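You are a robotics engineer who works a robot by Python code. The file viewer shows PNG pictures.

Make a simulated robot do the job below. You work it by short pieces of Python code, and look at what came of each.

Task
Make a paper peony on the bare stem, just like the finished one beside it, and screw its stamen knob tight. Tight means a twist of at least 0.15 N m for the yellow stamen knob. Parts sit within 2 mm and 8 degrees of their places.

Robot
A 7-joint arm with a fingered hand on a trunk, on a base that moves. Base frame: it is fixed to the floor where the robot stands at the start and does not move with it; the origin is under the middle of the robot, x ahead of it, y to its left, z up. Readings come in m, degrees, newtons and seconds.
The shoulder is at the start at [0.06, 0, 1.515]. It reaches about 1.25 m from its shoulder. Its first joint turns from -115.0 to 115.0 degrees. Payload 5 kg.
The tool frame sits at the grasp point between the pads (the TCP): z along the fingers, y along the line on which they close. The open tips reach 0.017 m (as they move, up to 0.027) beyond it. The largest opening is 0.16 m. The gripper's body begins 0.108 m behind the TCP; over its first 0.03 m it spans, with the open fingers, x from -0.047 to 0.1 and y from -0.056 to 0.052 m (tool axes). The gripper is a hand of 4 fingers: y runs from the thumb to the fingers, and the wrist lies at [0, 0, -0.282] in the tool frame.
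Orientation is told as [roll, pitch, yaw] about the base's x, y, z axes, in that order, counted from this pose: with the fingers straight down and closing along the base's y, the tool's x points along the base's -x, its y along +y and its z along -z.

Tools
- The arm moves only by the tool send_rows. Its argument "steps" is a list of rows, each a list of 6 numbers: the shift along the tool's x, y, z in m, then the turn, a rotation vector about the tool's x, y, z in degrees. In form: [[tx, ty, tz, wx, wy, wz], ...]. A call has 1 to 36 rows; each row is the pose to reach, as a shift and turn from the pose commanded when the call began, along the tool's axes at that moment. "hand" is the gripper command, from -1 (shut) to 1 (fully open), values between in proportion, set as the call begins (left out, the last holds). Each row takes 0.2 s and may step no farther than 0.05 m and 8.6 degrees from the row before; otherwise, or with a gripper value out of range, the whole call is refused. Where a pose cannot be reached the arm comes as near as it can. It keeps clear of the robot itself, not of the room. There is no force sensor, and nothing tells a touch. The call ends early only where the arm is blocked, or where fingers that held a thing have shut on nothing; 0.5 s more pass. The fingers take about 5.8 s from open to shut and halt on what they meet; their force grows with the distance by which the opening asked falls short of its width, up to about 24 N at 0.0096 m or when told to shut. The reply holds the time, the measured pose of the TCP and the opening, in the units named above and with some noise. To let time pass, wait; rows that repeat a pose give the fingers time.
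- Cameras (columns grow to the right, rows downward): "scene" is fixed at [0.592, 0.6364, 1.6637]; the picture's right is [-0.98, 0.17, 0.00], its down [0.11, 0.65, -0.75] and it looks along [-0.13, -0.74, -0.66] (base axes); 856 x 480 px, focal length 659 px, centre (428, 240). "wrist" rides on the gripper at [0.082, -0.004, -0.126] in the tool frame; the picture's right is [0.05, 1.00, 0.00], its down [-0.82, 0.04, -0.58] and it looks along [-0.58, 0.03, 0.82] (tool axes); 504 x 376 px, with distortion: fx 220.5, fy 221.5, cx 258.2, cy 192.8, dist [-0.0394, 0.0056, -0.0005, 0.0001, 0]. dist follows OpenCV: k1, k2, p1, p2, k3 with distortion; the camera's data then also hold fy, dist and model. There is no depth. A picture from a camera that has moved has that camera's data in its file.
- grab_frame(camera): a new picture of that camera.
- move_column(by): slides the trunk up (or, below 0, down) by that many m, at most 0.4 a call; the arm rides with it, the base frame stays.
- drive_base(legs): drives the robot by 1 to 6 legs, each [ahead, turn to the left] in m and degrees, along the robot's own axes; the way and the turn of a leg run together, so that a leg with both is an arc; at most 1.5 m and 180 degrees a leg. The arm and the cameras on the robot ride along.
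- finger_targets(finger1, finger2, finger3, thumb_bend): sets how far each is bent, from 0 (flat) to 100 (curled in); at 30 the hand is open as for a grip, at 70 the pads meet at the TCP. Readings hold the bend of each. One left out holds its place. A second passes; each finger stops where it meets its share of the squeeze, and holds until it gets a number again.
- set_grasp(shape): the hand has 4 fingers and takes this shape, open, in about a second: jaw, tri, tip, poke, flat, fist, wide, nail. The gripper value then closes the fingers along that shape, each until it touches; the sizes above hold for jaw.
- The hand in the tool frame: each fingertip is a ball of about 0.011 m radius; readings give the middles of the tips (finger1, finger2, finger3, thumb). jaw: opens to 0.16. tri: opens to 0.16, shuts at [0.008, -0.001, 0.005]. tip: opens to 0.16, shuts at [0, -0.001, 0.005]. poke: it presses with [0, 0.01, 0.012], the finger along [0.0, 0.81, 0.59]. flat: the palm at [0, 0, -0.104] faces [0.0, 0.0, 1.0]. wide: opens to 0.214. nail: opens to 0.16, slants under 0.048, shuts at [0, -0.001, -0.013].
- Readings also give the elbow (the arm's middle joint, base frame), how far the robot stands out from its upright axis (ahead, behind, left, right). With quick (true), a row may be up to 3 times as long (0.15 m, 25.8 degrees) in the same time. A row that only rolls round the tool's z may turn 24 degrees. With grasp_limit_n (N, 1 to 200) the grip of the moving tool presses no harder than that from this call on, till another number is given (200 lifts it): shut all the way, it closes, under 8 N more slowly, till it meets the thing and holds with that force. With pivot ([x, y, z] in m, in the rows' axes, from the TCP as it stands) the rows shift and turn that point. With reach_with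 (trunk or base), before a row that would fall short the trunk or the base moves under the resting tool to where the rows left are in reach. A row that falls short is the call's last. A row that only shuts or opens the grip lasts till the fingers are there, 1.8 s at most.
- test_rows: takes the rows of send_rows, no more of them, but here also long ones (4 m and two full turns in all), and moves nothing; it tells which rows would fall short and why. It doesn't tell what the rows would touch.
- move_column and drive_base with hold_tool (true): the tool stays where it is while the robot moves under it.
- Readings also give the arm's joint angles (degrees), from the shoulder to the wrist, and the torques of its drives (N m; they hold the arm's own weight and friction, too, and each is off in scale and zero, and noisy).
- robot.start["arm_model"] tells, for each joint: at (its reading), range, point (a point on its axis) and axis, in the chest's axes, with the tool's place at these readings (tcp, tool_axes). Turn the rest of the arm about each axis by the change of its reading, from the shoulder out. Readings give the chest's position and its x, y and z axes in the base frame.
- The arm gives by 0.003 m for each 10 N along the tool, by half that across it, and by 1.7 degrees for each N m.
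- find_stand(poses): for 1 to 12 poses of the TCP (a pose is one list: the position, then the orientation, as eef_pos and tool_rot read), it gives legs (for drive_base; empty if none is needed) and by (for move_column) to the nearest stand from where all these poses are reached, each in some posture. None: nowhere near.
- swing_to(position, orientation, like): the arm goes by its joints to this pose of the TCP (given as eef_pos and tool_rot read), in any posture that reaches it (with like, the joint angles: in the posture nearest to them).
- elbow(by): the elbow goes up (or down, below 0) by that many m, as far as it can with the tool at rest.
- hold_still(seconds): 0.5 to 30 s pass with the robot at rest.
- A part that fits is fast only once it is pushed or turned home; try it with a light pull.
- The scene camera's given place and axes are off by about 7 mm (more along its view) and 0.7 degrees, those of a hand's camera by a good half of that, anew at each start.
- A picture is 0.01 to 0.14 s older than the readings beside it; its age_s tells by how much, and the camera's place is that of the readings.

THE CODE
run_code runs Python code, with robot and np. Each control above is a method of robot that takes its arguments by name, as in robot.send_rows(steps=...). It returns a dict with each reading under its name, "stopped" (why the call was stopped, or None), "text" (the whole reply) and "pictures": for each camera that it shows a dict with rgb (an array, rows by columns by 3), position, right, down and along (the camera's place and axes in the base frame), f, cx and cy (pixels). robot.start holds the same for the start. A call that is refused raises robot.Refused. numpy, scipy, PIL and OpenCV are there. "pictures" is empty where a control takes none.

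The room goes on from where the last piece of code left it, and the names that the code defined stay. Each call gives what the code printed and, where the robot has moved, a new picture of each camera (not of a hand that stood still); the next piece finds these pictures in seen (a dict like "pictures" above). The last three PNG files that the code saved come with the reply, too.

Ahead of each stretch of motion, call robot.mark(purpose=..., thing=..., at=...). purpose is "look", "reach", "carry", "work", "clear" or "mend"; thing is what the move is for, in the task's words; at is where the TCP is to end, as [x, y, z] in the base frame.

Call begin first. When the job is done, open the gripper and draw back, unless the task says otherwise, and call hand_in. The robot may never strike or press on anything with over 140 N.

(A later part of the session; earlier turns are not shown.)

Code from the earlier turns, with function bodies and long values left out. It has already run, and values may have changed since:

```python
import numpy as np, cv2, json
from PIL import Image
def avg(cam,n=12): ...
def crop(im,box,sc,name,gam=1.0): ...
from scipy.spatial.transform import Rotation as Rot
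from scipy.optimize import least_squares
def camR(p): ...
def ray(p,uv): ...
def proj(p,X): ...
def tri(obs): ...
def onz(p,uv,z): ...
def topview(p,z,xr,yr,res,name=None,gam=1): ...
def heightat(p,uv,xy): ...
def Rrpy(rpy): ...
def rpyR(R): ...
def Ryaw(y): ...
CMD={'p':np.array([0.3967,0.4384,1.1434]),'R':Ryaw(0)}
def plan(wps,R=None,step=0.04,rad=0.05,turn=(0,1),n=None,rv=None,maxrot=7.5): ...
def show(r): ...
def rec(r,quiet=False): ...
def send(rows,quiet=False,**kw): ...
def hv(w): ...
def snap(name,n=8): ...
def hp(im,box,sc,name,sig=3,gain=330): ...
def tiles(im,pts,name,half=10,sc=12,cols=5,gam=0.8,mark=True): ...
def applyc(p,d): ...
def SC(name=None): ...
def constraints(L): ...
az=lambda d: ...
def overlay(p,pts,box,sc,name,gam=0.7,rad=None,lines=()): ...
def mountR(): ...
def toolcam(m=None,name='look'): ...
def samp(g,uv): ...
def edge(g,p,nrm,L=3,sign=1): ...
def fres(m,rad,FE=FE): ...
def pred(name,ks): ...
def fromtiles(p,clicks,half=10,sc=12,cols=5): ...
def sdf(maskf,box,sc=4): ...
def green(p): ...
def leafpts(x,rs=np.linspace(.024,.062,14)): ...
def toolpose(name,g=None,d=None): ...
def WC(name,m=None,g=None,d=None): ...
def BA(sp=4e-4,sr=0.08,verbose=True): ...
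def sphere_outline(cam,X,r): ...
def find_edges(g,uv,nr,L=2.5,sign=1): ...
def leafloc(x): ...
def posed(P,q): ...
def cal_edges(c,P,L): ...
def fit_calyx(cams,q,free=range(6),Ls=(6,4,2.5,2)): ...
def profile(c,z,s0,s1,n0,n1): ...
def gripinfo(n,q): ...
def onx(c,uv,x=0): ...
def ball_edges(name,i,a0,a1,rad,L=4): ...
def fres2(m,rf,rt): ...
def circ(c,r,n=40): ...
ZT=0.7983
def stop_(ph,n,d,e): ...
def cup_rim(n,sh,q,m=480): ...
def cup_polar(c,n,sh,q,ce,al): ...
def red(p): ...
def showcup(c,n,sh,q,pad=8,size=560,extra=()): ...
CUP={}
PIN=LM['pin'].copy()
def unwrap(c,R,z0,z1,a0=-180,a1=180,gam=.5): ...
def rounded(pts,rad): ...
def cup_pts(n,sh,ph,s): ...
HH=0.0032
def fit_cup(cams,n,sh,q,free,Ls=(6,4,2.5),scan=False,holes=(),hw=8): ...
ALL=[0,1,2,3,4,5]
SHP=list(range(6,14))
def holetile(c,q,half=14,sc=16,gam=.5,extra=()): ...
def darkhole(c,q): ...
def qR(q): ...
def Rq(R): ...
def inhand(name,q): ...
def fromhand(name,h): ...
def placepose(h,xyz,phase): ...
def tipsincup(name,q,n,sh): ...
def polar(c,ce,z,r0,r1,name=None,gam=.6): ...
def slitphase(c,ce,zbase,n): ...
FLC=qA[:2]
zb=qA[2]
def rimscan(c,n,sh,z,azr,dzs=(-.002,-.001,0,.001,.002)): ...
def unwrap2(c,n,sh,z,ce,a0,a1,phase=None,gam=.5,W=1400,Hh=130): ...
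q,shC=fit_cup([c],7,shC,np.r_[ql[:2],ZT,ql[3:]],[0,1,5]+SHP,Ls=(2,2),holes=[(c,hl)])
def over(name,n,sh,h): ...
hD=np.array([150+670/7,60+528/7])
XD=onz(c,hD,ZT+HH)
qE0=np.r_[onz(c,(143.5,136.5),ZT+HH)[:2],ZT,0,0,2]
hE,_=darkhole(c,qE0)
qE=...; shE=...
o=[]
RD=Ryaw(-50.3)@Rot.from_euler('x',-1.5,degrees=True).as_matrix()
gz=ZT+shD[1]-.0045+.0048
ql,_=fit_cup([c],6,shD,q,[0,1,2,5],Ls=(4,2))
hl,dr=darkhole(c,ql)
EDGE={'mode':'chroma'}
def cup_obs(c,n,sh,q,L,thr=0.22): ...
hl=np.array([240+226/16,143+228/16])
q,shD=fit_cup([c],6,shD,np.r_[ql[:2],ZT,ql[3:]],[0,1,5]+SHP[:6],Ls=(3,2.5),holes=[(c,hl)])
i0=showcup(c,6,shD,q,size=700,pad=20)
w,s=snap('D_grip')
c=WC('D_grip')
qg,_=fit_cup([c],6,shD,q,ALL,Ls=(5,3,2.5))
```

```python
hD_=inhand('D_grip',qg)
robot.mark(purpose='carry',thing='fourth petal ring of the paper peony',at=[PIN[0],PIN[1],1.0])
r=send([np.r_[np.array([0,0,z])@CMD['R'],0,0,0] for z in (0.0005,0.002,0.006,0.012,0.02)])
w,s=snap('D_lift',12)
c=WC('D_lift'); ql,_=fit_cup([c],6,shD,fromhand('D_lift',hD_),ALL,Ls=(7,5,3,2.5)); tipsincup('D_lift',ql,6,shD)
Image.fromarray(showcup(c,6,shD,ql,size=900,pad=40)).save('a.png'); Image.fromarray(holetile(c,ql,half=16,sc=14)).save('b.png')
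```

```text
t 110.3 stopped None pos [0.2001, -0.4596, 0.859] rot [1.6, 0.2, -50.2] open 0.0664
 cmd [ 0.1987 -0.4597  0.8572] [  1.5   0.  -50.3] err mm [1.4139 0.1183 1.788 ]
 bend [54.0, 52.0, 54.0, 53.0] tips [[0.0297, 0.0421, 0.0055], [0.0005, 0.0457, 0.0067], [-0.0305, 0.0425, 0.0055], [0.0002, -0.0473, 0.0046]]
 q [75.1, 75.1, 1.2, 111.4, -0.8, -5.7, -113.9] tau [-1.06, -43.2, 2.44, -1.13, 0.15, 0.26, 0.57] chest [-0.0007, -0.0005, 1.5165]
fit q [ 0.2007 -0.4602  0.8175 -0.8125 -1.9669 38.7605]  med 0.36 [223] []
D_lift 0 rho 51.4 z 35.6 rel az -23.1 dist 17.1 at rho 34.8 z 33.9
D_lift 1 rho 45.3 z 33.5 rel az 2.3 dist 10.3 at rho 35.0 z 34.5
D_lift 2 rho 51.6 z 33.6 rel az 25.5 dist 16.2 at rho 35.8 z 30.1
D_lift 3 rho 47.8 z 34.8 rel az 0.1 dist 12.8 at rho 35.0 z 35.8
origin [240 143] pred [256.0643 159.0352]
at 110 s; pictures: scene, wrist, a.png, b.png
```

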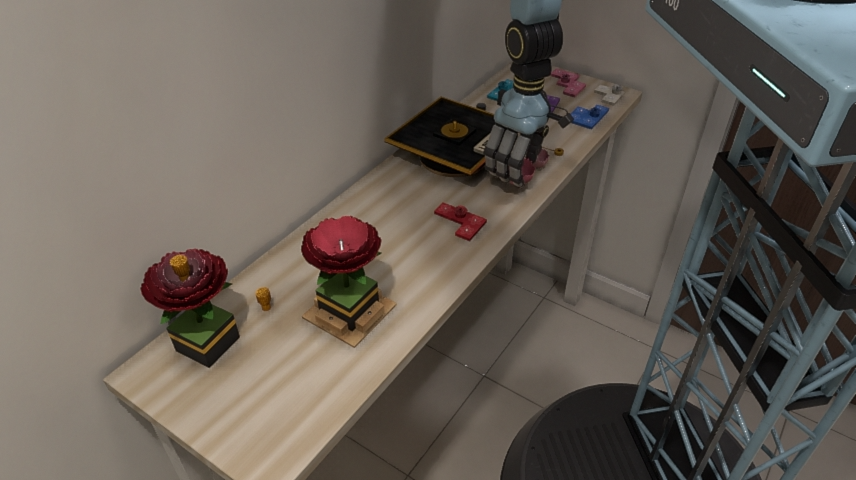

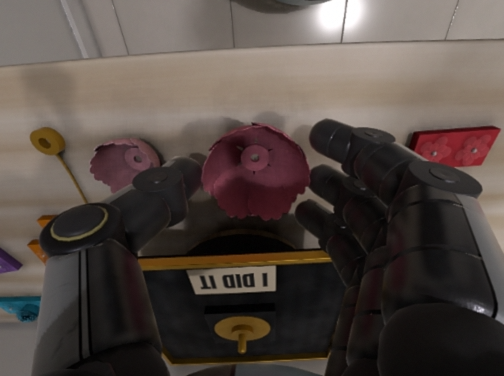

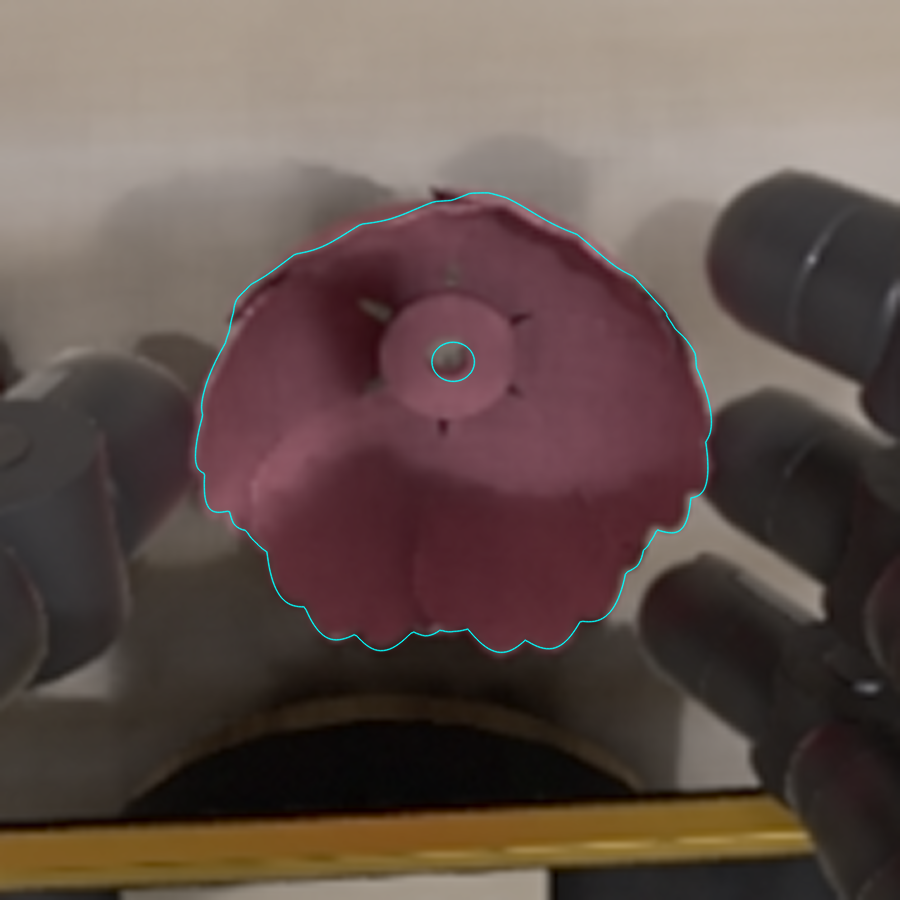

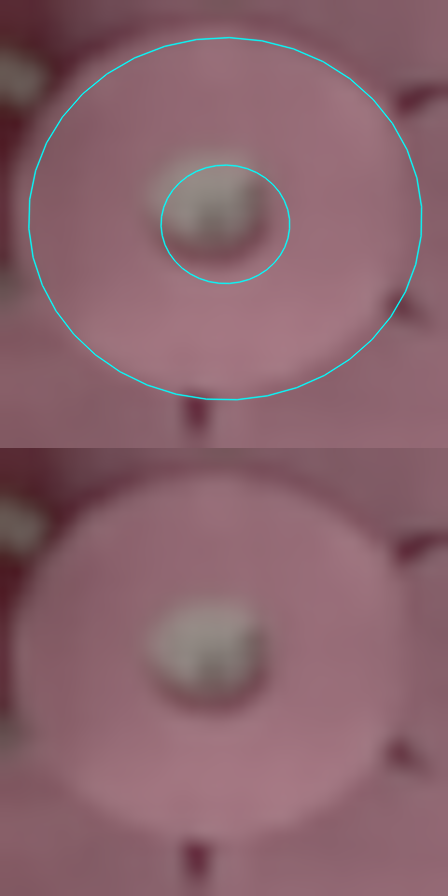

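```python
ql,_=fit_cup([c],6,shD,ql,ALL,Ls=(2.5,2.5),holes=[(c,np.array([255.0,158.0]))]); hD_=inhand('D_lift',ql)
print('slit',slitphase(c,ql,ql[2],6))
pp,pR=placepose(hD_,PIN+[0,0,.003],53.2); print(pp,rpyR(pR))
def addrow(rows,p): return np.vstack([rows,np.r_[(np.array(p)-CMD['p'])@CMD['R'],rows[-1,3:]]])
rows=plan([np.r_[CMD['p'][:2]+[.01,.015],1.0],pp+[0,0,0.045],pp+[0,0,.002]],pR,step=0.036,rad=[0.07,0.035],turn=(.3,.85)); rows=addrow(rows,pp)
P=CMD['p']+rows[:,:3]@CMD['R'].T; print(np.c_[np.linalg.norm(P[:,:2]-PIN[:2],axis=1),P[:,2]-.039][-12:])
r=send(rows)
qo,qs,p=over('D_over',6,shD,hD_)
```

```text
fit q [ 0.1991 -0.4598  0.8182 -0.4349  0.4579 38.9065]  med 0.36 [226] [array([0.05, 0.03])]
slit 39.0
[ 0.5896 -0.1624  1.0114] [  2.1149   0.0351 -36.0074]
[[0.1984 0.9939]
 [0.1655 0.9978]
 [0.1338 1.0016]
 [0.1038 1.0052]
 [0.0757 1.0085]
 [0.05   1.0116]
 [0.027  1.0139]
 [0.0077 1.01  ]
 [0.0008 0.9957]
 [0.0008 0.983 ]
 [0.0008 0.9744]
 [0.0008 0.9724]]
t 115.8 stopped None pos [0.5902, -0.1628, 1.0127] rot [1.9, 0.1, -36.0] open 0.0664
 cmd [ 0.5896 -0.1624  1.0114] [  2.1149   0.0351 -36.0074] err mm [ 0.6457 -0.4215  1.2689]
 bend [54.0, 52.0, 54.0, 53.0] tips [[0.0297, 0.0421, 0.0055], [0.0005, 0.0457, 0.0067], [-0.0305, 0.0425, 0.0055], [0.0002, -0.0473, 0.0046]]
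 q [16.9, 57.8, -1.2, 114.2, 21.4, 8.0, -92.9] tau [-0.8, -44.53, 2.22, -4.48, 0.16, 0.1, 0.48] chest [0.0006, 0.0006, 1.5154]
held [ 0.5902 -0.162   0.9725  0.      0.     53.2   ]
fit q [ 0.5897 -0.162   0.9731  0.      0.     53.2   ]  med 0.3 [51] []
pin [ 0.5902 -0.162   0.9695]
origin [241 144] pred [255.0523 158.0284]
origin [332 229] pred [340.4325 236.9432]
at 116 s; pictures: scene, wrist, a.png, b.png, c.png
```

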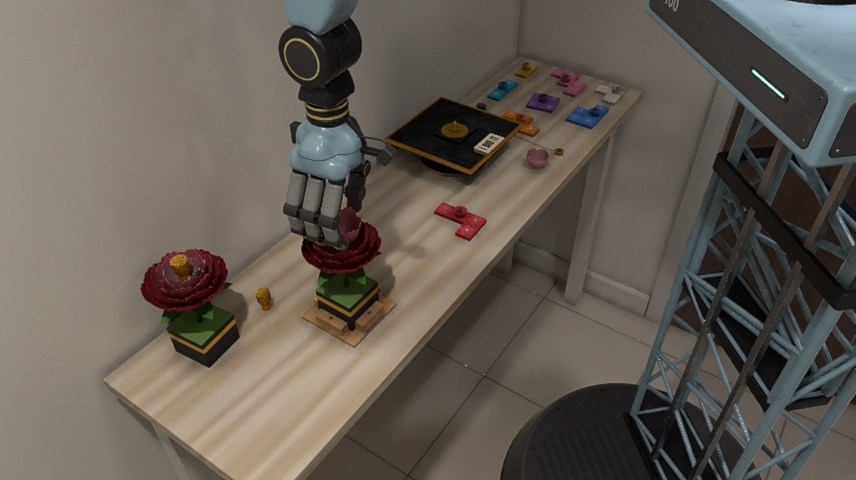

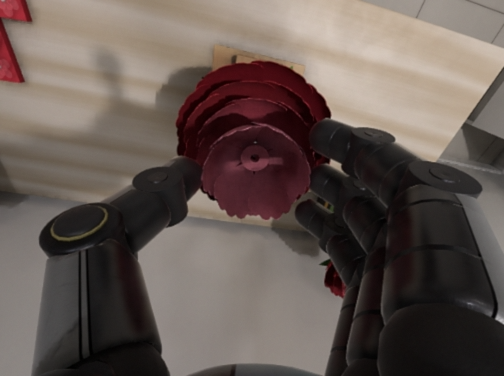

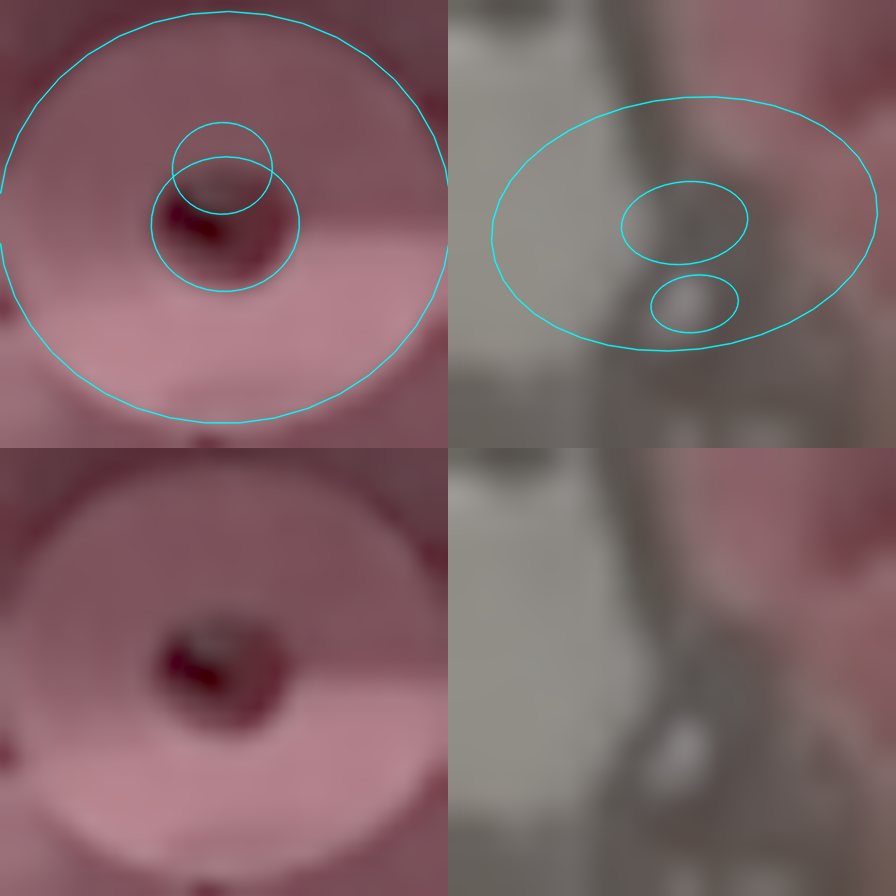

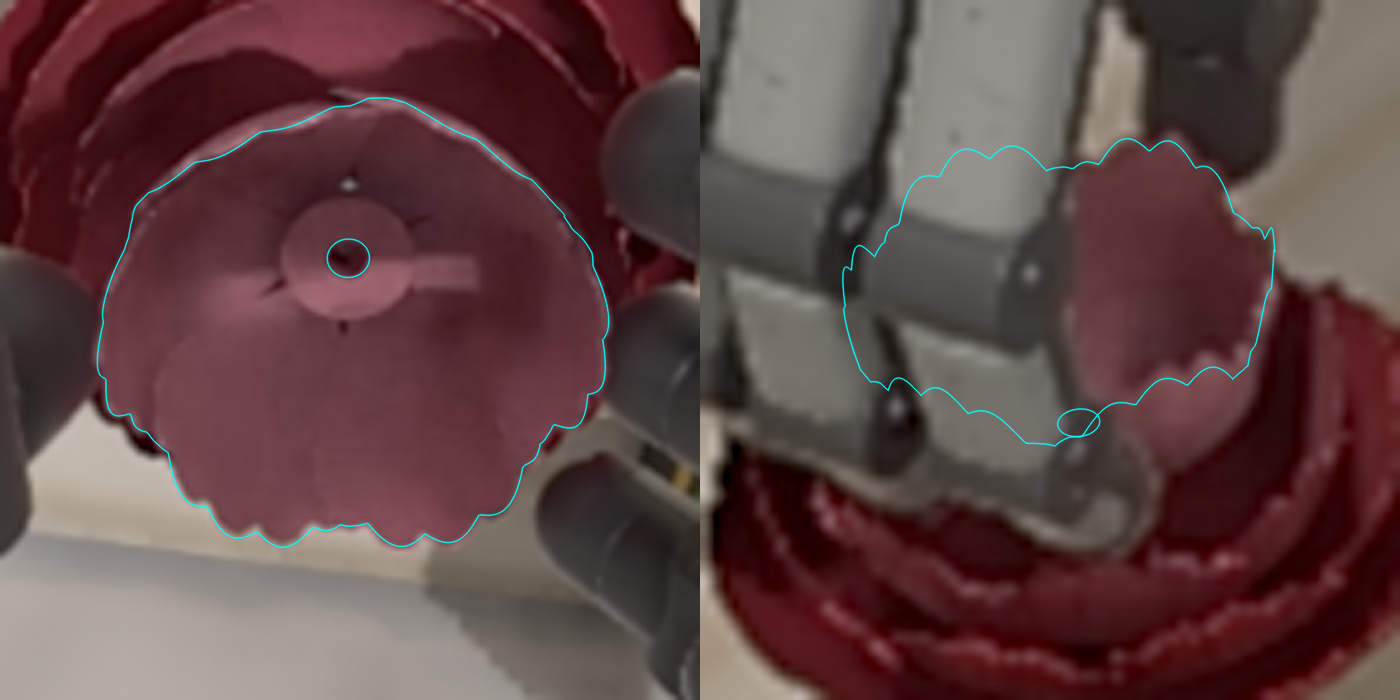

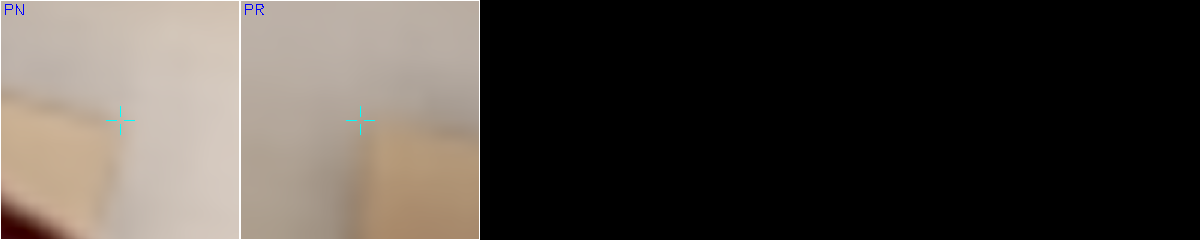

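```python
r=send(plan([CMD['p']+[.0001,0,-0.0075]],n=4))
w,s=snap('D_in',12)
c=WC('D_in'); qo=fromhand('D_in',hD_)
Image.fromarray(holetile(c,qo,extra=[circ(PIN,.0025)])).save('a.png')
tipsincup('D_in',np.r_[PIN[:2],.9458,0,0,41.2],7,shC)
```

```text
t 116.9 stopped None pos [0.59, -0.1635, 1.0051] rot [2.0, 0.1, -35.9] open 0.0664
 cmd [ 0.5897 -0.1624  1.0039] [  2.1149   0.0351 -36.0074] err mm [ 0.3457 -1.1215  1.1689]
 bend [54.0, 52.0, 54.0, 53.0] tips [[0.0297, 0.0421, 0.0055], [0.0005, 0.0457, 0.0067], [-0.0305, 0.0425, 0.0055], [0.0002, -0.0473, 0.0046]]
 q [17.2, 58.6, -0.9, 113.9, 21.3, 7.4, -92.9] tau [-1.07, -43.0, 2.54, -4.32, 0.21, 0.15, 0.59] chest [0.0007, 0.0006, 1.5154]
origin [241 144] pred [255.0523 158.0284]
D_in 0 rho 51.3 z 54.2 rel az -2.9 dist 18.6 at rho 44.7 z 37.0
D_in 1 rho 45.3 z 53.1 rel az 13.7 dist 18.0 at rho 45.2 z 35.2
D_in 2 rho 51.8 z 54.1 rel az -23.0 dist 22.3 at rho 44.1 z 34.9
D_in 3 rho 47.7 z 51.8 rel az -13.4 dist 17.1 at rho 44.2 z 35.2
at 117 s; pictures: scene, wrist, a.png
```

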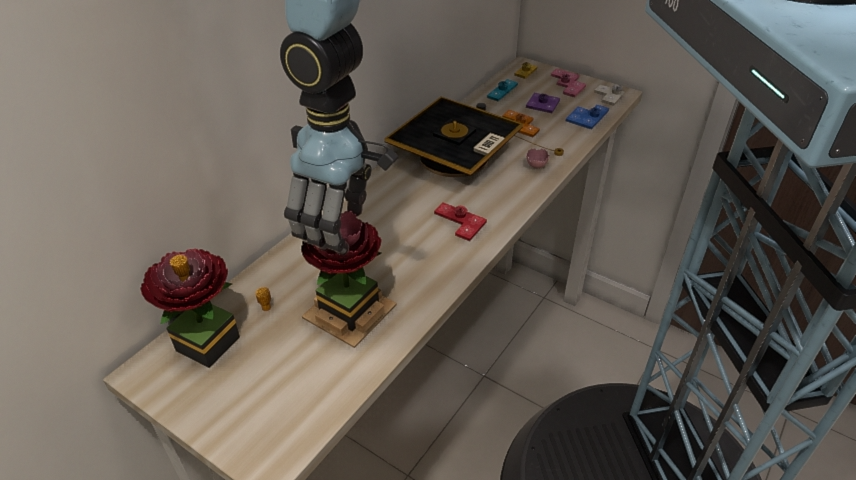

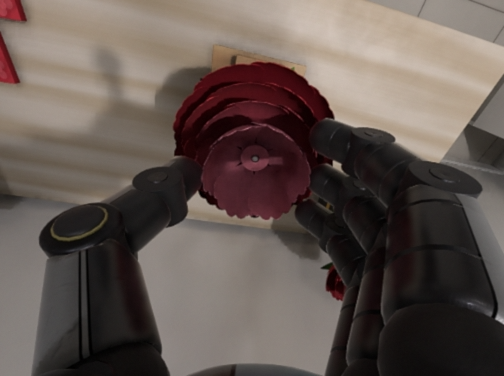

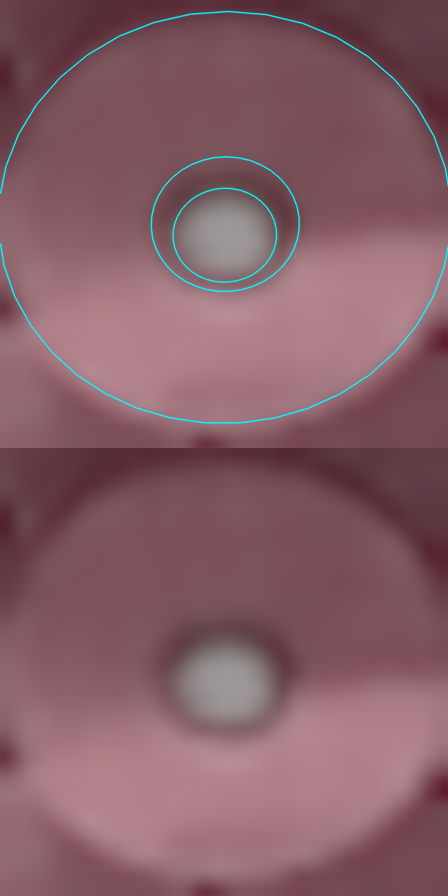

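```python
r=send(plan([CMD['p']+[0,0,-0.0033]],n=2),quiet=True)
robot.mark(purpose='clear',thing='fourth petal ring of the paper peony',at=[CMD['p'][0],CMD['p'][1],1.04])
r=send([[0]*6],hand=hv(0.082),grasp_limit_n=200)
w,s=snap('D_rel',12)
c=WC('D_rel'); qDs=np.r_[PIN[:2],0.949,0,0,54.4]
Image.fromarray(np.hstack([showcup(c,6,shD,qDs,size=700,pad=40),showcup(SC('D_rel'),6,shD,qDs,size=700,pad=25)])).save('a.png')
print('phase',slitphase(c,PIN,.949,6))
Image.fromarray(holetile(c,qDs,half=20,sc=11,extra=[circ(PIN,.0025)])).save('b.png')
# fifth cup and tray edge from the pictures taken beside it
cams=[WC('D_pre'),WC('D_low'),WC('D_grip'),WC('D_lift')]
def cup_obs(c,n,sh,q,L,thr=0.17):
    ce=proj(c,q[:3]+[0,0,sh[1]*.6])[0]; al=np.linspace(0,2*np.pi,240,endpoint=False); D=np.c_[np.cos(al),np.sin(al)]
    a=c['rgbf']; g=a[...,1] if EDGE['mode']=='g' else 2.5*(a[...,1]-.65*a[...,0]-.35*a[...,2])
    rm=cup_polar(c,n,sh,q,ce,al); e,mx,ok=find_edges(g,ce+D*rm[:,None],D,L); G=red(c)
    ok&=(mx>5)&(samp(G,e-2.5*D)>thr)&(samp(G,e+3*D)<.27)&(e.min(1)>2)&(samp(a[...,1],e+3*D)>EDGE.get('bg',0))
    return ce,al[ok],np.linalg.norm(e-ce,axis=1)[ok]
EDGE['bg']=75
qE,shE=fit_cup(cams,5,CUP['E']['sh'],CUP['E']['q'],[0,1,5]+SHP[:7],Ls=(3,2.5),holes=[(cams[0],hE)]); CUP['E']=dict(n=5,q=qE,sh=shE)
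ims=[showcup(cc,5,shE,qE,size=500) for cc in cams]; Image.fromarray(np.vstack([np.hstack(ims[:2]),np.hstack(ims[2:])])).save('c.png')
```

```text
t 119.1 stopped None pos [0.5903, -0.163, 1.0022] rot [2.0, 0.1, -35.9] open 0.0822
 cmd [ 0.5897 -0.1624  1.0006] [  2.1149   0.0351 -36.0074] err mm [ 0.6457 -0.6215  1.5689]
 bend [50.0, 49.0, 50.0, 50.0] tips [[0.0307, 0.0514, 0.0063], [0.0002, 0.0527, 0.0072], [-0.0302, 0.0509, 0.006], [0.0005, -0.0545, 0.0037]]
 q [17.3, 59.0, -0.9, 113.7, 21.3, 7.3, -92.9] tau [-1.51, -43.73, 1.9, -4.34, 0.27, 0.21, 0.39] chest [0.0007, 0.0007, 1.5154]
phase 52.0
origin [235 131] pred [254.619  150.9748]
fit q [ 0.131  -0.5371  0.7983  0.      0.     -0.9133] sh [ 0.0271  0.0284 90.6383  0.1676  0.049   0.001  -0.0007  0.5   ] med 0.45 [131, 72, 71, 106] [array([-0.  , -0.09])]
at 119 s; pictures: scene, wrist, a.png, b.png, c.png
```

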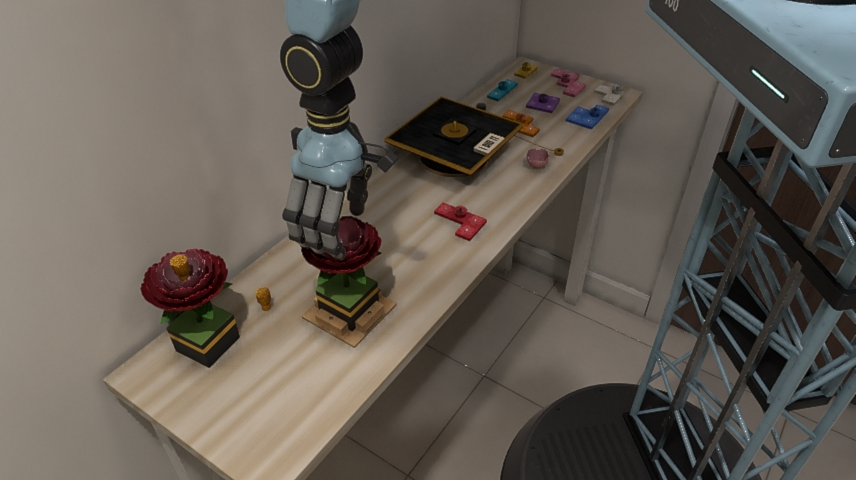

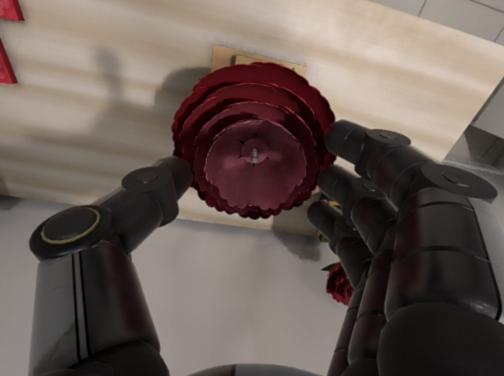

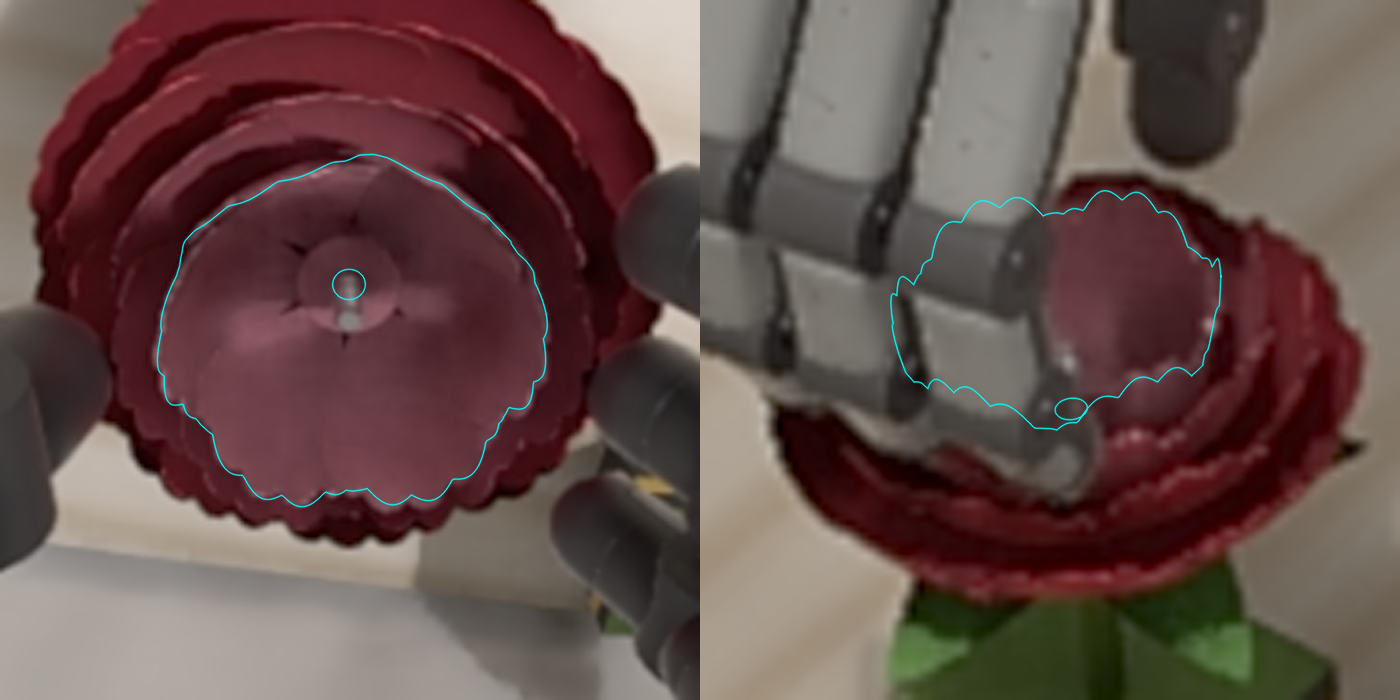

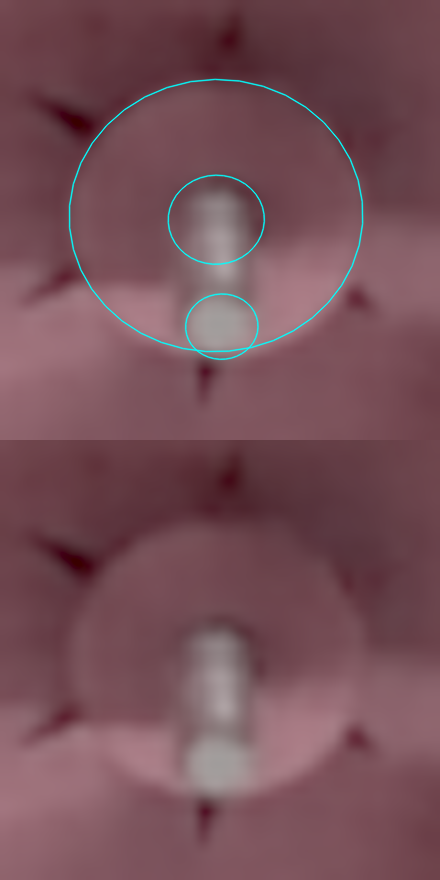

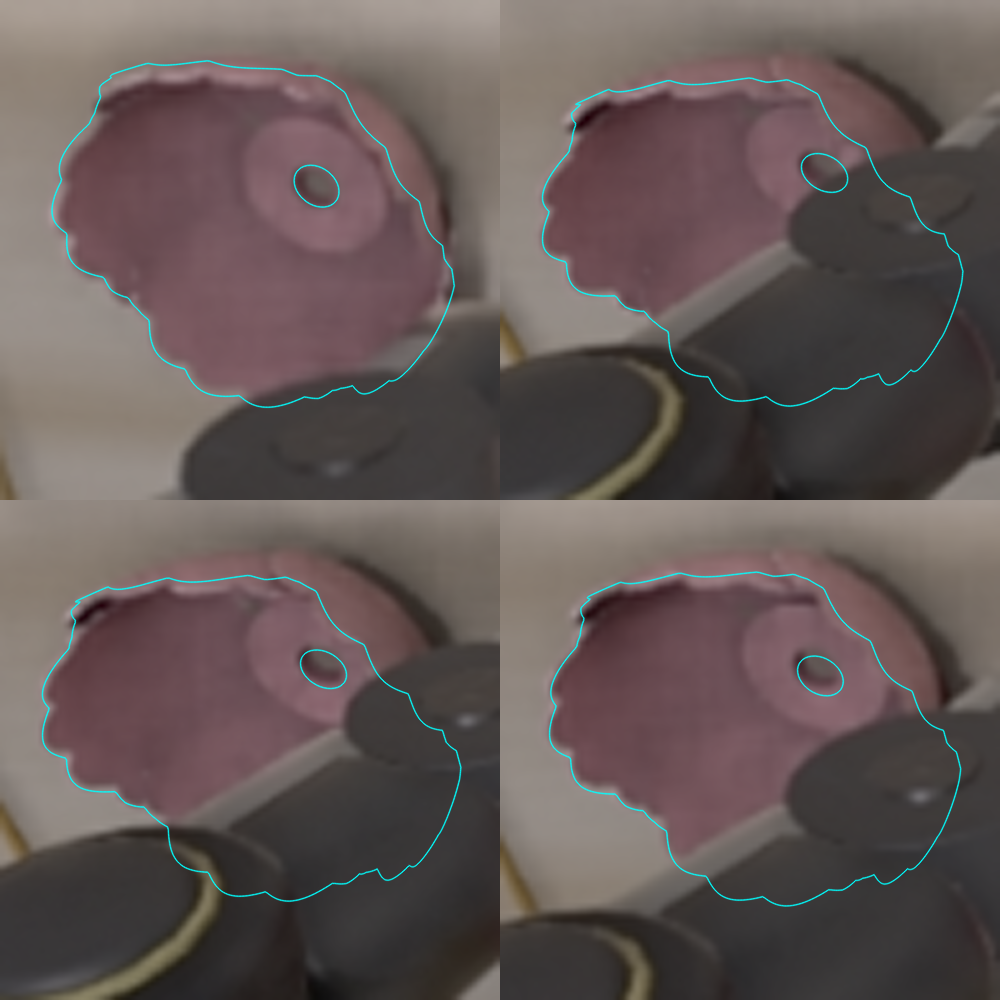

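```python
E=qE[:2]
r=send(plan([CMD['p']+[-.002,-.002,.032]],step=.015),quiet=True)
robot.mark(purpose='reach',thing='smallest petal ring of the paper peony',at=[*E,0.825])
r=rec(robot.set_grasp(shape='nail'),True)
rows=plan([np.r_[CMD['p'][:2]+[-.14,-.115],1.04],np.r_[E+[.02,.025],0.95],np.r_[E,0.865]],Ryaw(-37),step=0.042,rad=[0.06,0.06])
print(robot.test_rows(steps=rows.tolist())['text'])
r=send(rows,hand=hv(0.047))
w,s=snap('E_pre',16)
c=WC('E_pre'); crop(w['rgbf'],(195,95,315,215),9,'a.png',.7)
```

```text
every row is in reach
fingertips at the last pose, as now bent (base frame): [[0.181, -0.422, 0.879], [0.185, -0.466, 0.859], [0.229, -0.458, 0.878], [0.078, -0.608, 0.861]]
t 126.1 stopped None pos [0.1315, -0.5366, 0.8666] rot [0.1, 0.1, -37.0] open 0.0484
 cmd [ 0.131  -0.5371  0.865 ] [  0.   0. -37.] err mm [0.5291 0.471  1.6   ]
 bend [2.0, 62.0, 1.0, 45.0] tips [[0.0301, 0.1222, -0.0138], [0.0001, 0.034, -0.0118], [-0.0297, 0.1251, -0.0146], [0.0001, -0.0369, -0.0144]]
 q [82.8, 74.4, 0.3, 104.8, -18.4, 1.0, -117.3] tau [-1.24, -46.19, 1.86, -2.18, 0.11, 0.21, 0.48] chest [0.0005, 0.0003, 1.5154]
at 126 s; pictures: scene, wrist, a.png
```

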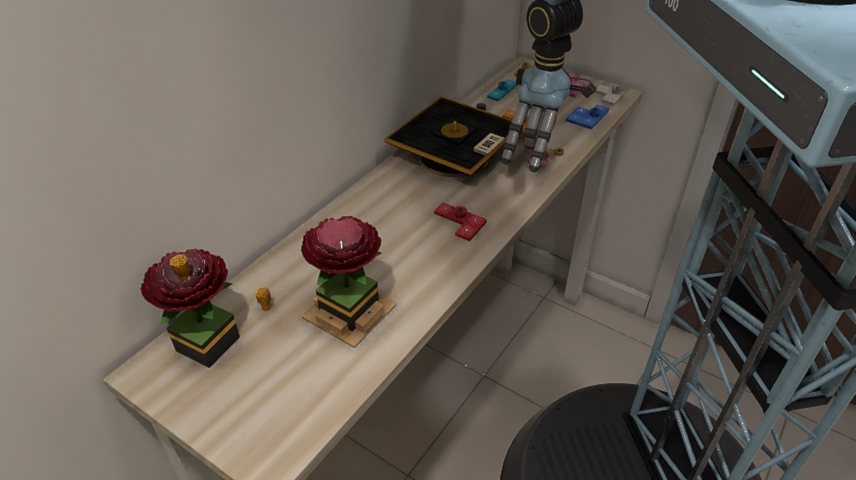

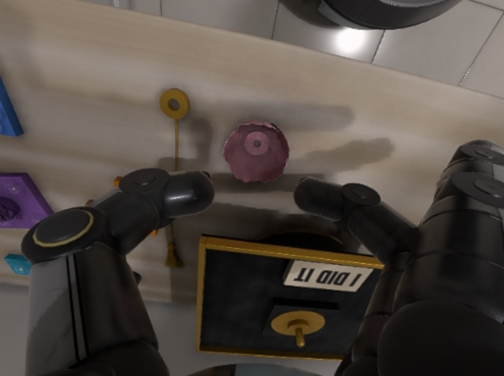

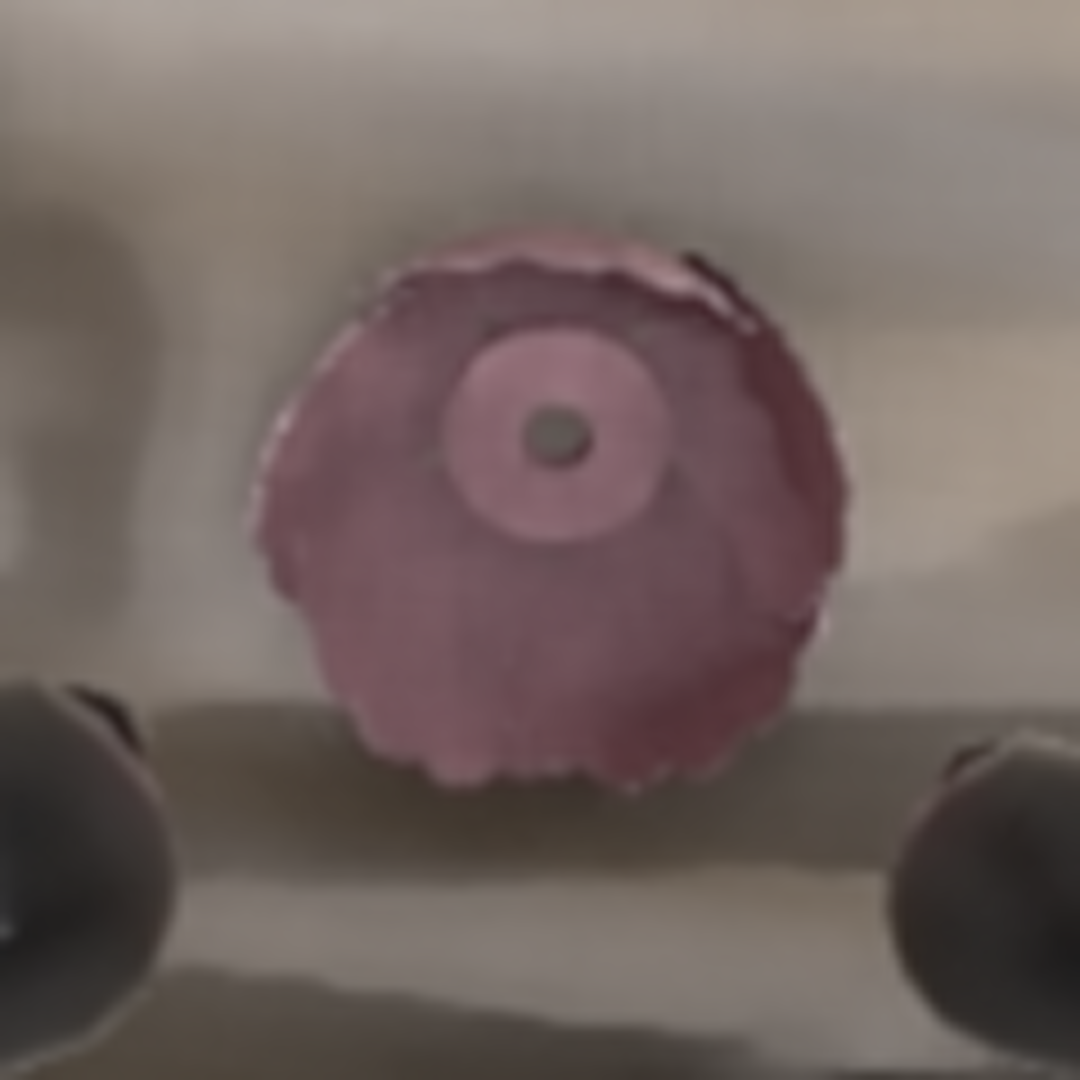

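```python
f9=lambda u,v:np.array([195+u/9,95+v/9])
hE2=f9(557,438); XE=onz(c,hE2,ZT+HH); print(XE)
def rimfit(pts):
    def res(x):
        return np.concatenate([proj(c,np.r_[XE[:2]+x[0]*np.array([np.cos(a),np.sin(a)]),ZT+x[1]])[0]-f9(*uv) for a,(uv,_) in zip(x[2:],pts)])
    s_=least_squares(res,np.r_[.025,.03,[np.radians(a) for _,a in pts]]); print(s_.x[:2],np.degrees(s_.x[2:]),s_.fun.round(1))
rimfit([((455,275),161),((675,295),125),((460,787),305),((632,790),341)])
rimfit([((565,273),143),((385,752),287),((714,775),359)])
EDGE['mode']='g'; EDGE['bg']=60
ims=[]
for th in (95,110):
    qE,shE=fit_cup([c],5,[.025,.031,th,.15,.05,.001,-.0007,.5],np.r_[XE[:2],ZT,0,0,-.5],[0,1,5,6,7,9,10,11,12],Ls=(2.5,2),holes=[(c,hE2)])
    for cc in (c,WC('D_pre'),WC('D_lift')):
        ce=proj(cc,qE[:3]+[0,0,.018])[0]; al=np.linspace(0,2*np.pi,120); uv=ce+np.c_[np.cos(al),np.sin(al)]*cup_polar(cc,5,shE,qE,ce,al)[:,None]
        ims.append(showcup(cc,5,shE,qE,size=460,pad=12,extra=[np.array([onz(cc,u,ZT) for u in uv])]))
Image.fromarray(np.vstack([np.hstack(ims[:3]),np.hstack(ims[3:])])).save('a.png')
tc=toolcam(None,'E_pre')
for nm,uv in {'th nail':(118,700),'th nail2':(138,740),'f nail':(958,755)}.items(): print(nm,[onx(tc,f9(*uv),x) for x in (.003,.005,.006)])
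```

```text
[ 0.1315 -0.5367  0.8015]
[0.0254 0.0288] [163.6929 122.8448 305.0522 342.1789] [ 0.2  0.6  0.2 -0.6  0.  -0.1  0.   0.1]
[0.0254 0.0305] [143.7827 286.4393 360.2316] [-0.   0.  -0.4  0.6 -0.3 -0.6]
fit q [ 0.1315 -0.5366  0.7983  0.      0.     -0.195 ] sh [ 0.0254  0.0312 95.      0.1679  0.0689  0.0011 -0.0004  0.5   ] med 0.19 [129] [array([0.08, 0.  ])]
fit q [ 0.1315 -0.5366  0.7983  0.      0.      1.4015] sh [  0.0248   0.0317 110.       0.1924   0.0898   0.0005   0.0004   0.5   ] med 0.22 [141] [array([ 0.03, -0.01])]
th nail [array([ 0.003, -0.031,  0.005]), array([ 0.005 , -0.0302,  0.0016]), array([ 0.006 , -0.0298, -0.0001])]
th nail2 [array([ 0.003 , -0.0286, -0.0004]), array([ 0.005 , -0.0279, -0.0036]), array([ 0.006 , -0.0275, -0.0052])]
f nail [array([0.003 , 0.0298, 0.0023]), array([ 0.005 ,  0.0289, -0.001 ]), array([ 0.006 ,  0.0285, -0.0026])]
at 126 s; pictures: a.png
```

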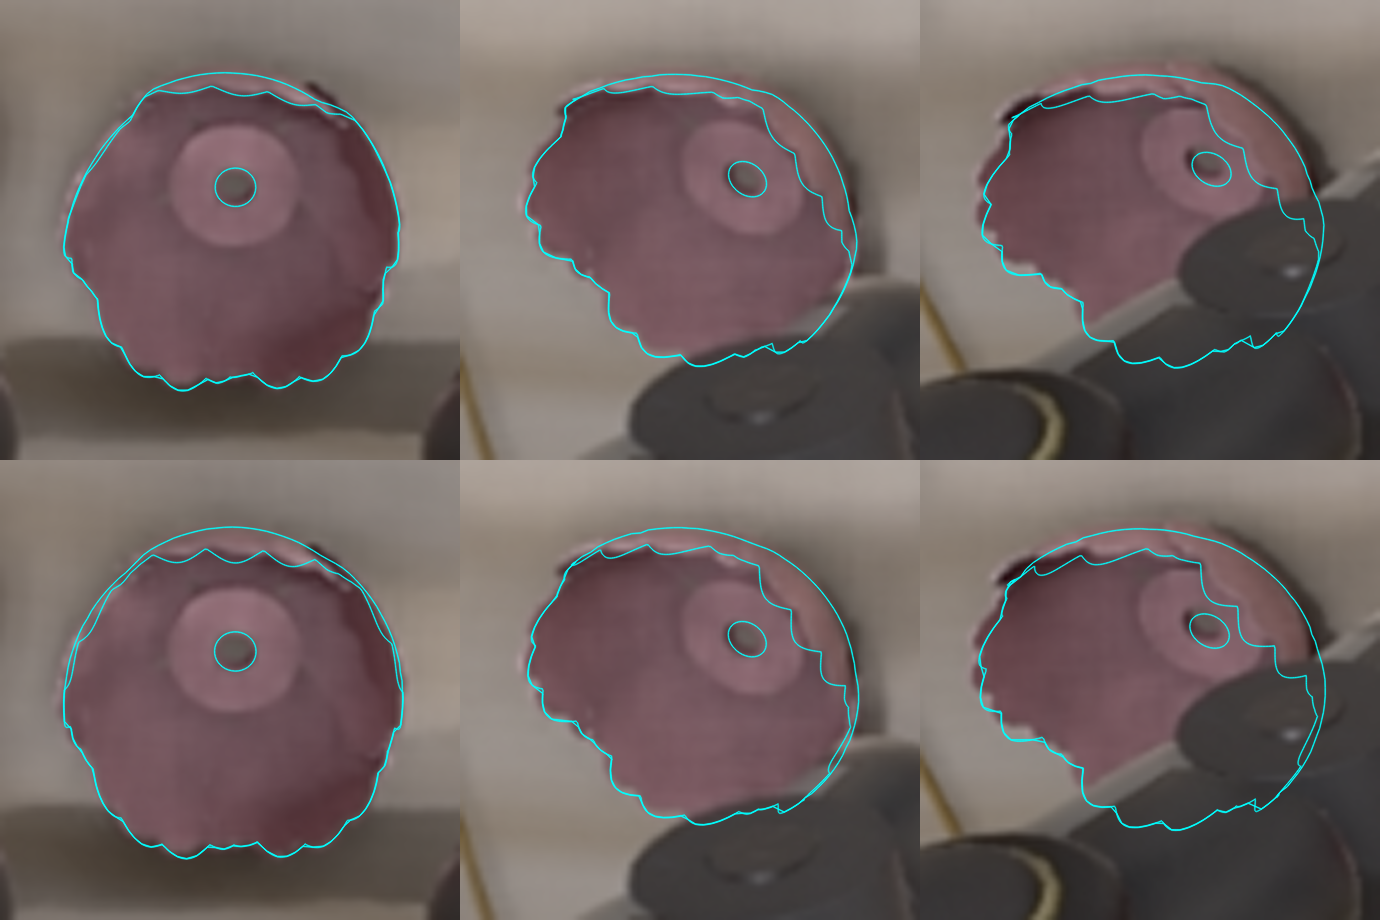

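```python
shE=np.array([.0254,.0308,97,.16,.06,.0011,-.0004,.52]); qE=np.r_[XE[:2],ZT,0,0,0]
r=send(plan([np.r_[XE[:2],0.8240]],Ryaw(-36),step=0.010,turn=(0,.6)))
w,s=snap('E_low',16)
c=WC('E_low'); ql,_=fit_cup([c],5,shE,qE,[0,1,2,5],Ls=(3,2))
Image.fromarray(holetile(c,ql,half=18,sc=12)).save('b.png'); tipsincup('E_low',qE,5,shE)
Image.fromarray(showcup(c,5,shE,ql,size=1000,pad=30)).save('a.png')
```

```text
t 127.8 stopped None pos [0.1301, -0.5355, 0.8247] rot [0.2, 0.1, -35.9] open 0.0484
 cmd [ 0.1315 -0.5367  0.824 ] [  0.   0. -36.] err mm [-1.3651  1.174   0.7   ]
 bend [2.0, 62.0, 1.0, 45.0] tips [[0.0301, 0.1222, -0.0138], [0.0001, 0.034, -0.0118], [-0.0297, 0.1251, -0.0146], [0.0001, -0.0369, -0.0144]]
 q [82.4, 79.0, 0.1, 100.9, -19.4, 0.3, -117.0] tau [-1.16, -46.58, 1.85, -2.25, 0.32, 0.21, 0.56] chest [0.0005, 0.0003, 1.5154]
fit q [ 0.1324 -0.5382  0.7924  0.      0.      1.0216]  med 0.42 [46] []
origin [237 146] pred [254.7394 164.0673]
E_low 0 rho 125.9 z 39.5 rel az -4.2 dist 100.9 at rho 25.4 z 30.8
E_low 1 rho 34.0 z 37.5 rel az -17.9 dist 12.3 at rho 25.1 z 29.1
E_low 2 rho 128.6 z 40.2 rel az -31.4 dist 103.8 at rho 26.5 z 24.1
E_low 3 rho 36.9 z 40.1 rel az 17.9 dist 15.5 at rho 26.1 z 29.1
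at 128 s; pictures: scene, wrist, b.png, a.png
```

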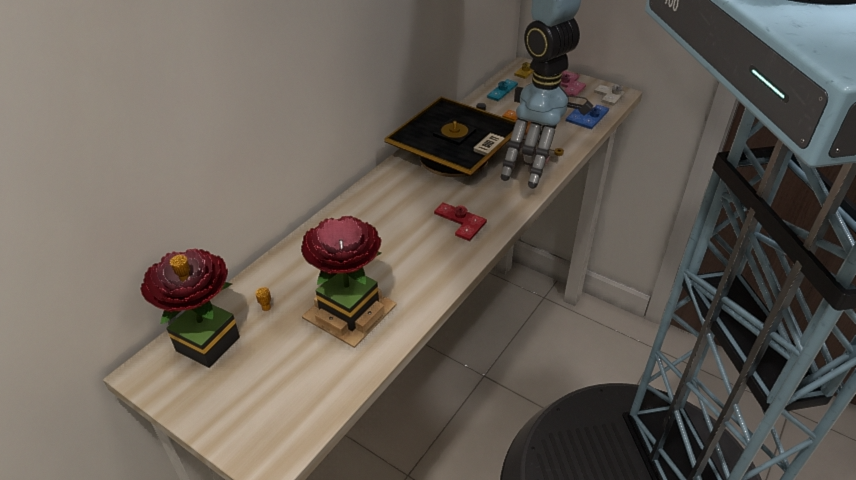

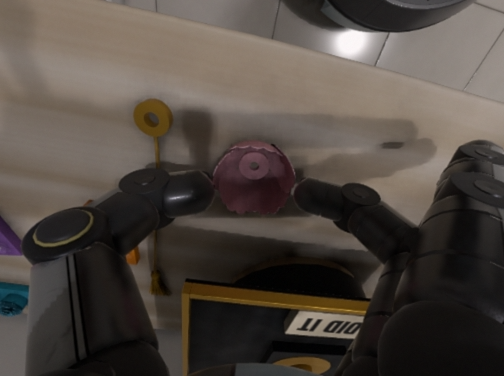

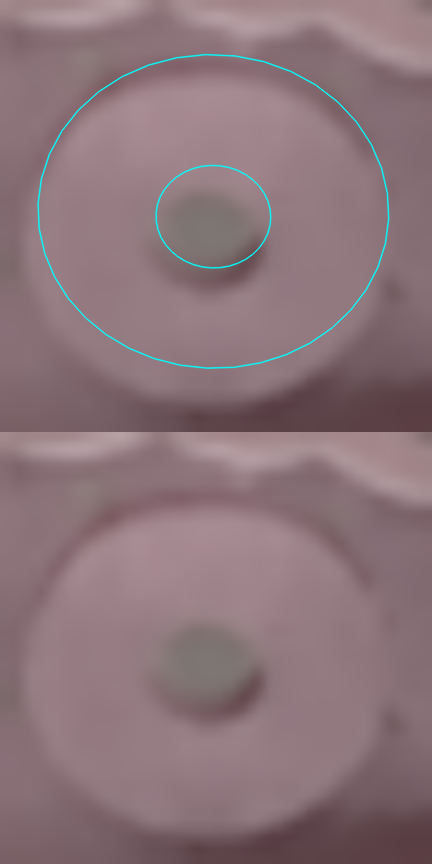

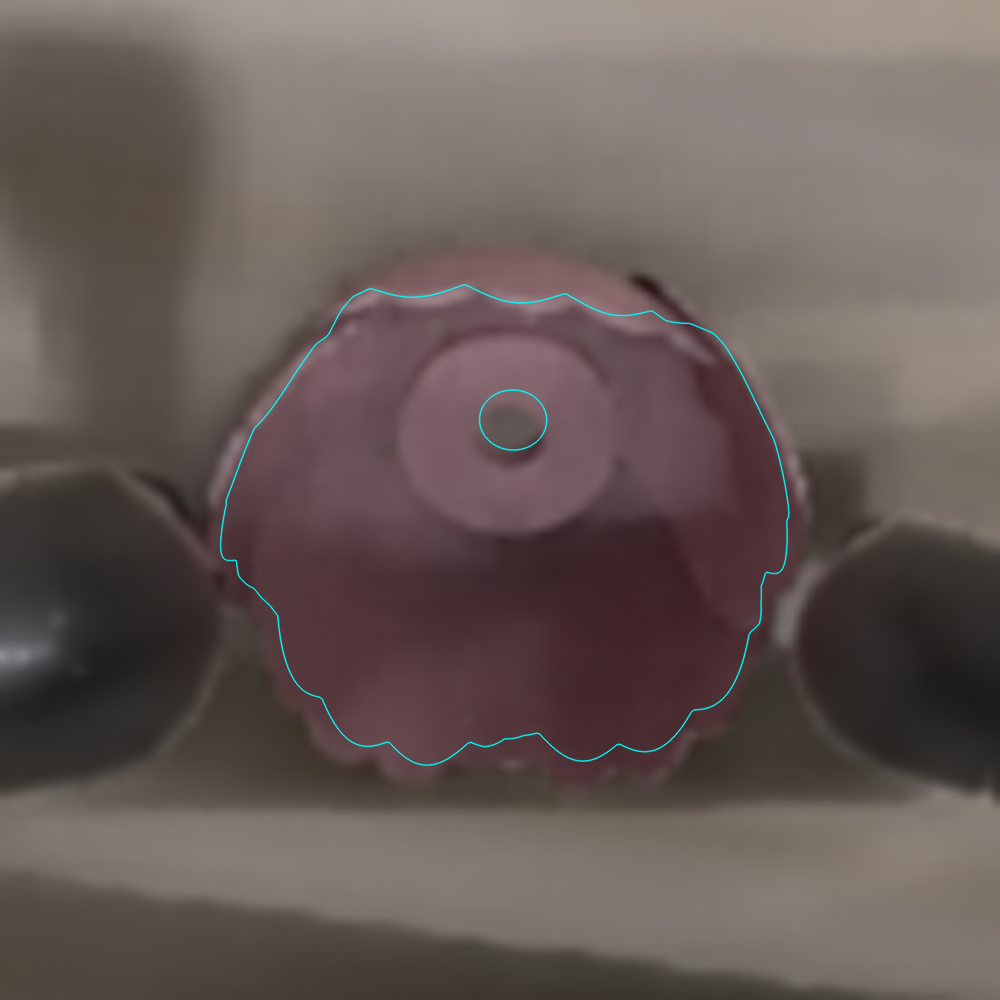

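```python
print(proj(c,qE[:3]+[0,0,HH]),onz(c,(254.3,166.0),ZT+HH),tri([(c,(254.3,166.0)),(WC('E_pre'),hE2),(WC('D_pre'),hE)]))
qE[:2]=onz(c,(254.3,166.0),ZT+HH)[:2]; hE0=inhand('E_low',qE)
r=send([[0]*6],hand=hv(0.032),grasp_limit_n=3)
w,s=snap('E_grip',12)
robot.mark(purpose='carry',thing='smallest petal ring of the paper peony',at=[PIN[0],PIN[1],0.99])
r=send([[0,0,-z,0,0,0] for z in (0.0005,0.002,0.005,0.008)])
w,s=snap('E_lift',12)
Image.fromarray(np.hstack([showcup(WC(n),5,shE,fromhand(n,hE0),size=480,pad=16) for n in ('E_low','E_grip','E_lift')])).save('a.png')
Image.fromarray(np.hstack([holetile(WC(n),fromhand(n,hE0),half=18,sc=12) for n in ('E_low','E_grip','E_lift')])).save('b.png')
```

```text
[[255.7003 165.9264]] [ 0.131  -0.5376  0.8015] (array([ 0.1311, -0.537 ,  0.8018]), [np.float64(0.0005198387499844387), np.float64(0.0004977253092545695), np.float64(5.606705567613251e-05)])
t 128.8 stopped None pos [0.1299, -0.5358, 0.8251] rot [0.2, 0.1, -35.9] open 0.0467
 cmd [ 0.1315 -0.5367  0.824 ] [  0.   0. -36.] err mm [-1.5651  0.874   1.1   ]
 bend [8.0, 63.0, 10.0, 46.0] tips [[0.0309, 0.1147, -0.007], [0.0, 0.0329, -0.0119], [-0.03, 0.117, -0.0078], [-0.0002, -0.036, -0.0136]]
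 q [82.5, 79.0, 0.1, 100.9, -19.4, 0.4, -117.0] tau [-1.91, -45.53, 1.82, -3.18, 0.26, 0.14, 0.5] chest [0.0005, 0.0004, 1.5154]
t 130.0 stopped None pos [0.1311, -0.537, 0.8332] rot [0.1, 0.1, -35.9] open 0.0467
 cmd [ 0.1315 -0.5367  0.832 ] [  0.   0. -36.] err mm [-0.3651 -0.326   1.2   ]
 bend [8.0, 63.0, 14.0, 46.0] tips [[0.0303, 0.1172, -0.0084], [0.0, 0.0329, -0.0119], [-0.0287, 0.1107, -0.0038], [-0.0002, -0.036, -0.0136]]
 q [82.5, 78.1, 0.1, 101.6, -19.5, 0.5, -116.9] tau [-1.04, -45.91, 2.34, -2.38, 0.16, 0.3, 0.5] chest [0.0005, 0.0003, 1.5154]
origin [236 148] pred [254.3 166. ]
origin [236 148] pred [254.3 166. ]
origin [236 148] pred [254.3 166. ]
at 130 s; pictures: scene, wrist, a.png, b.png
```

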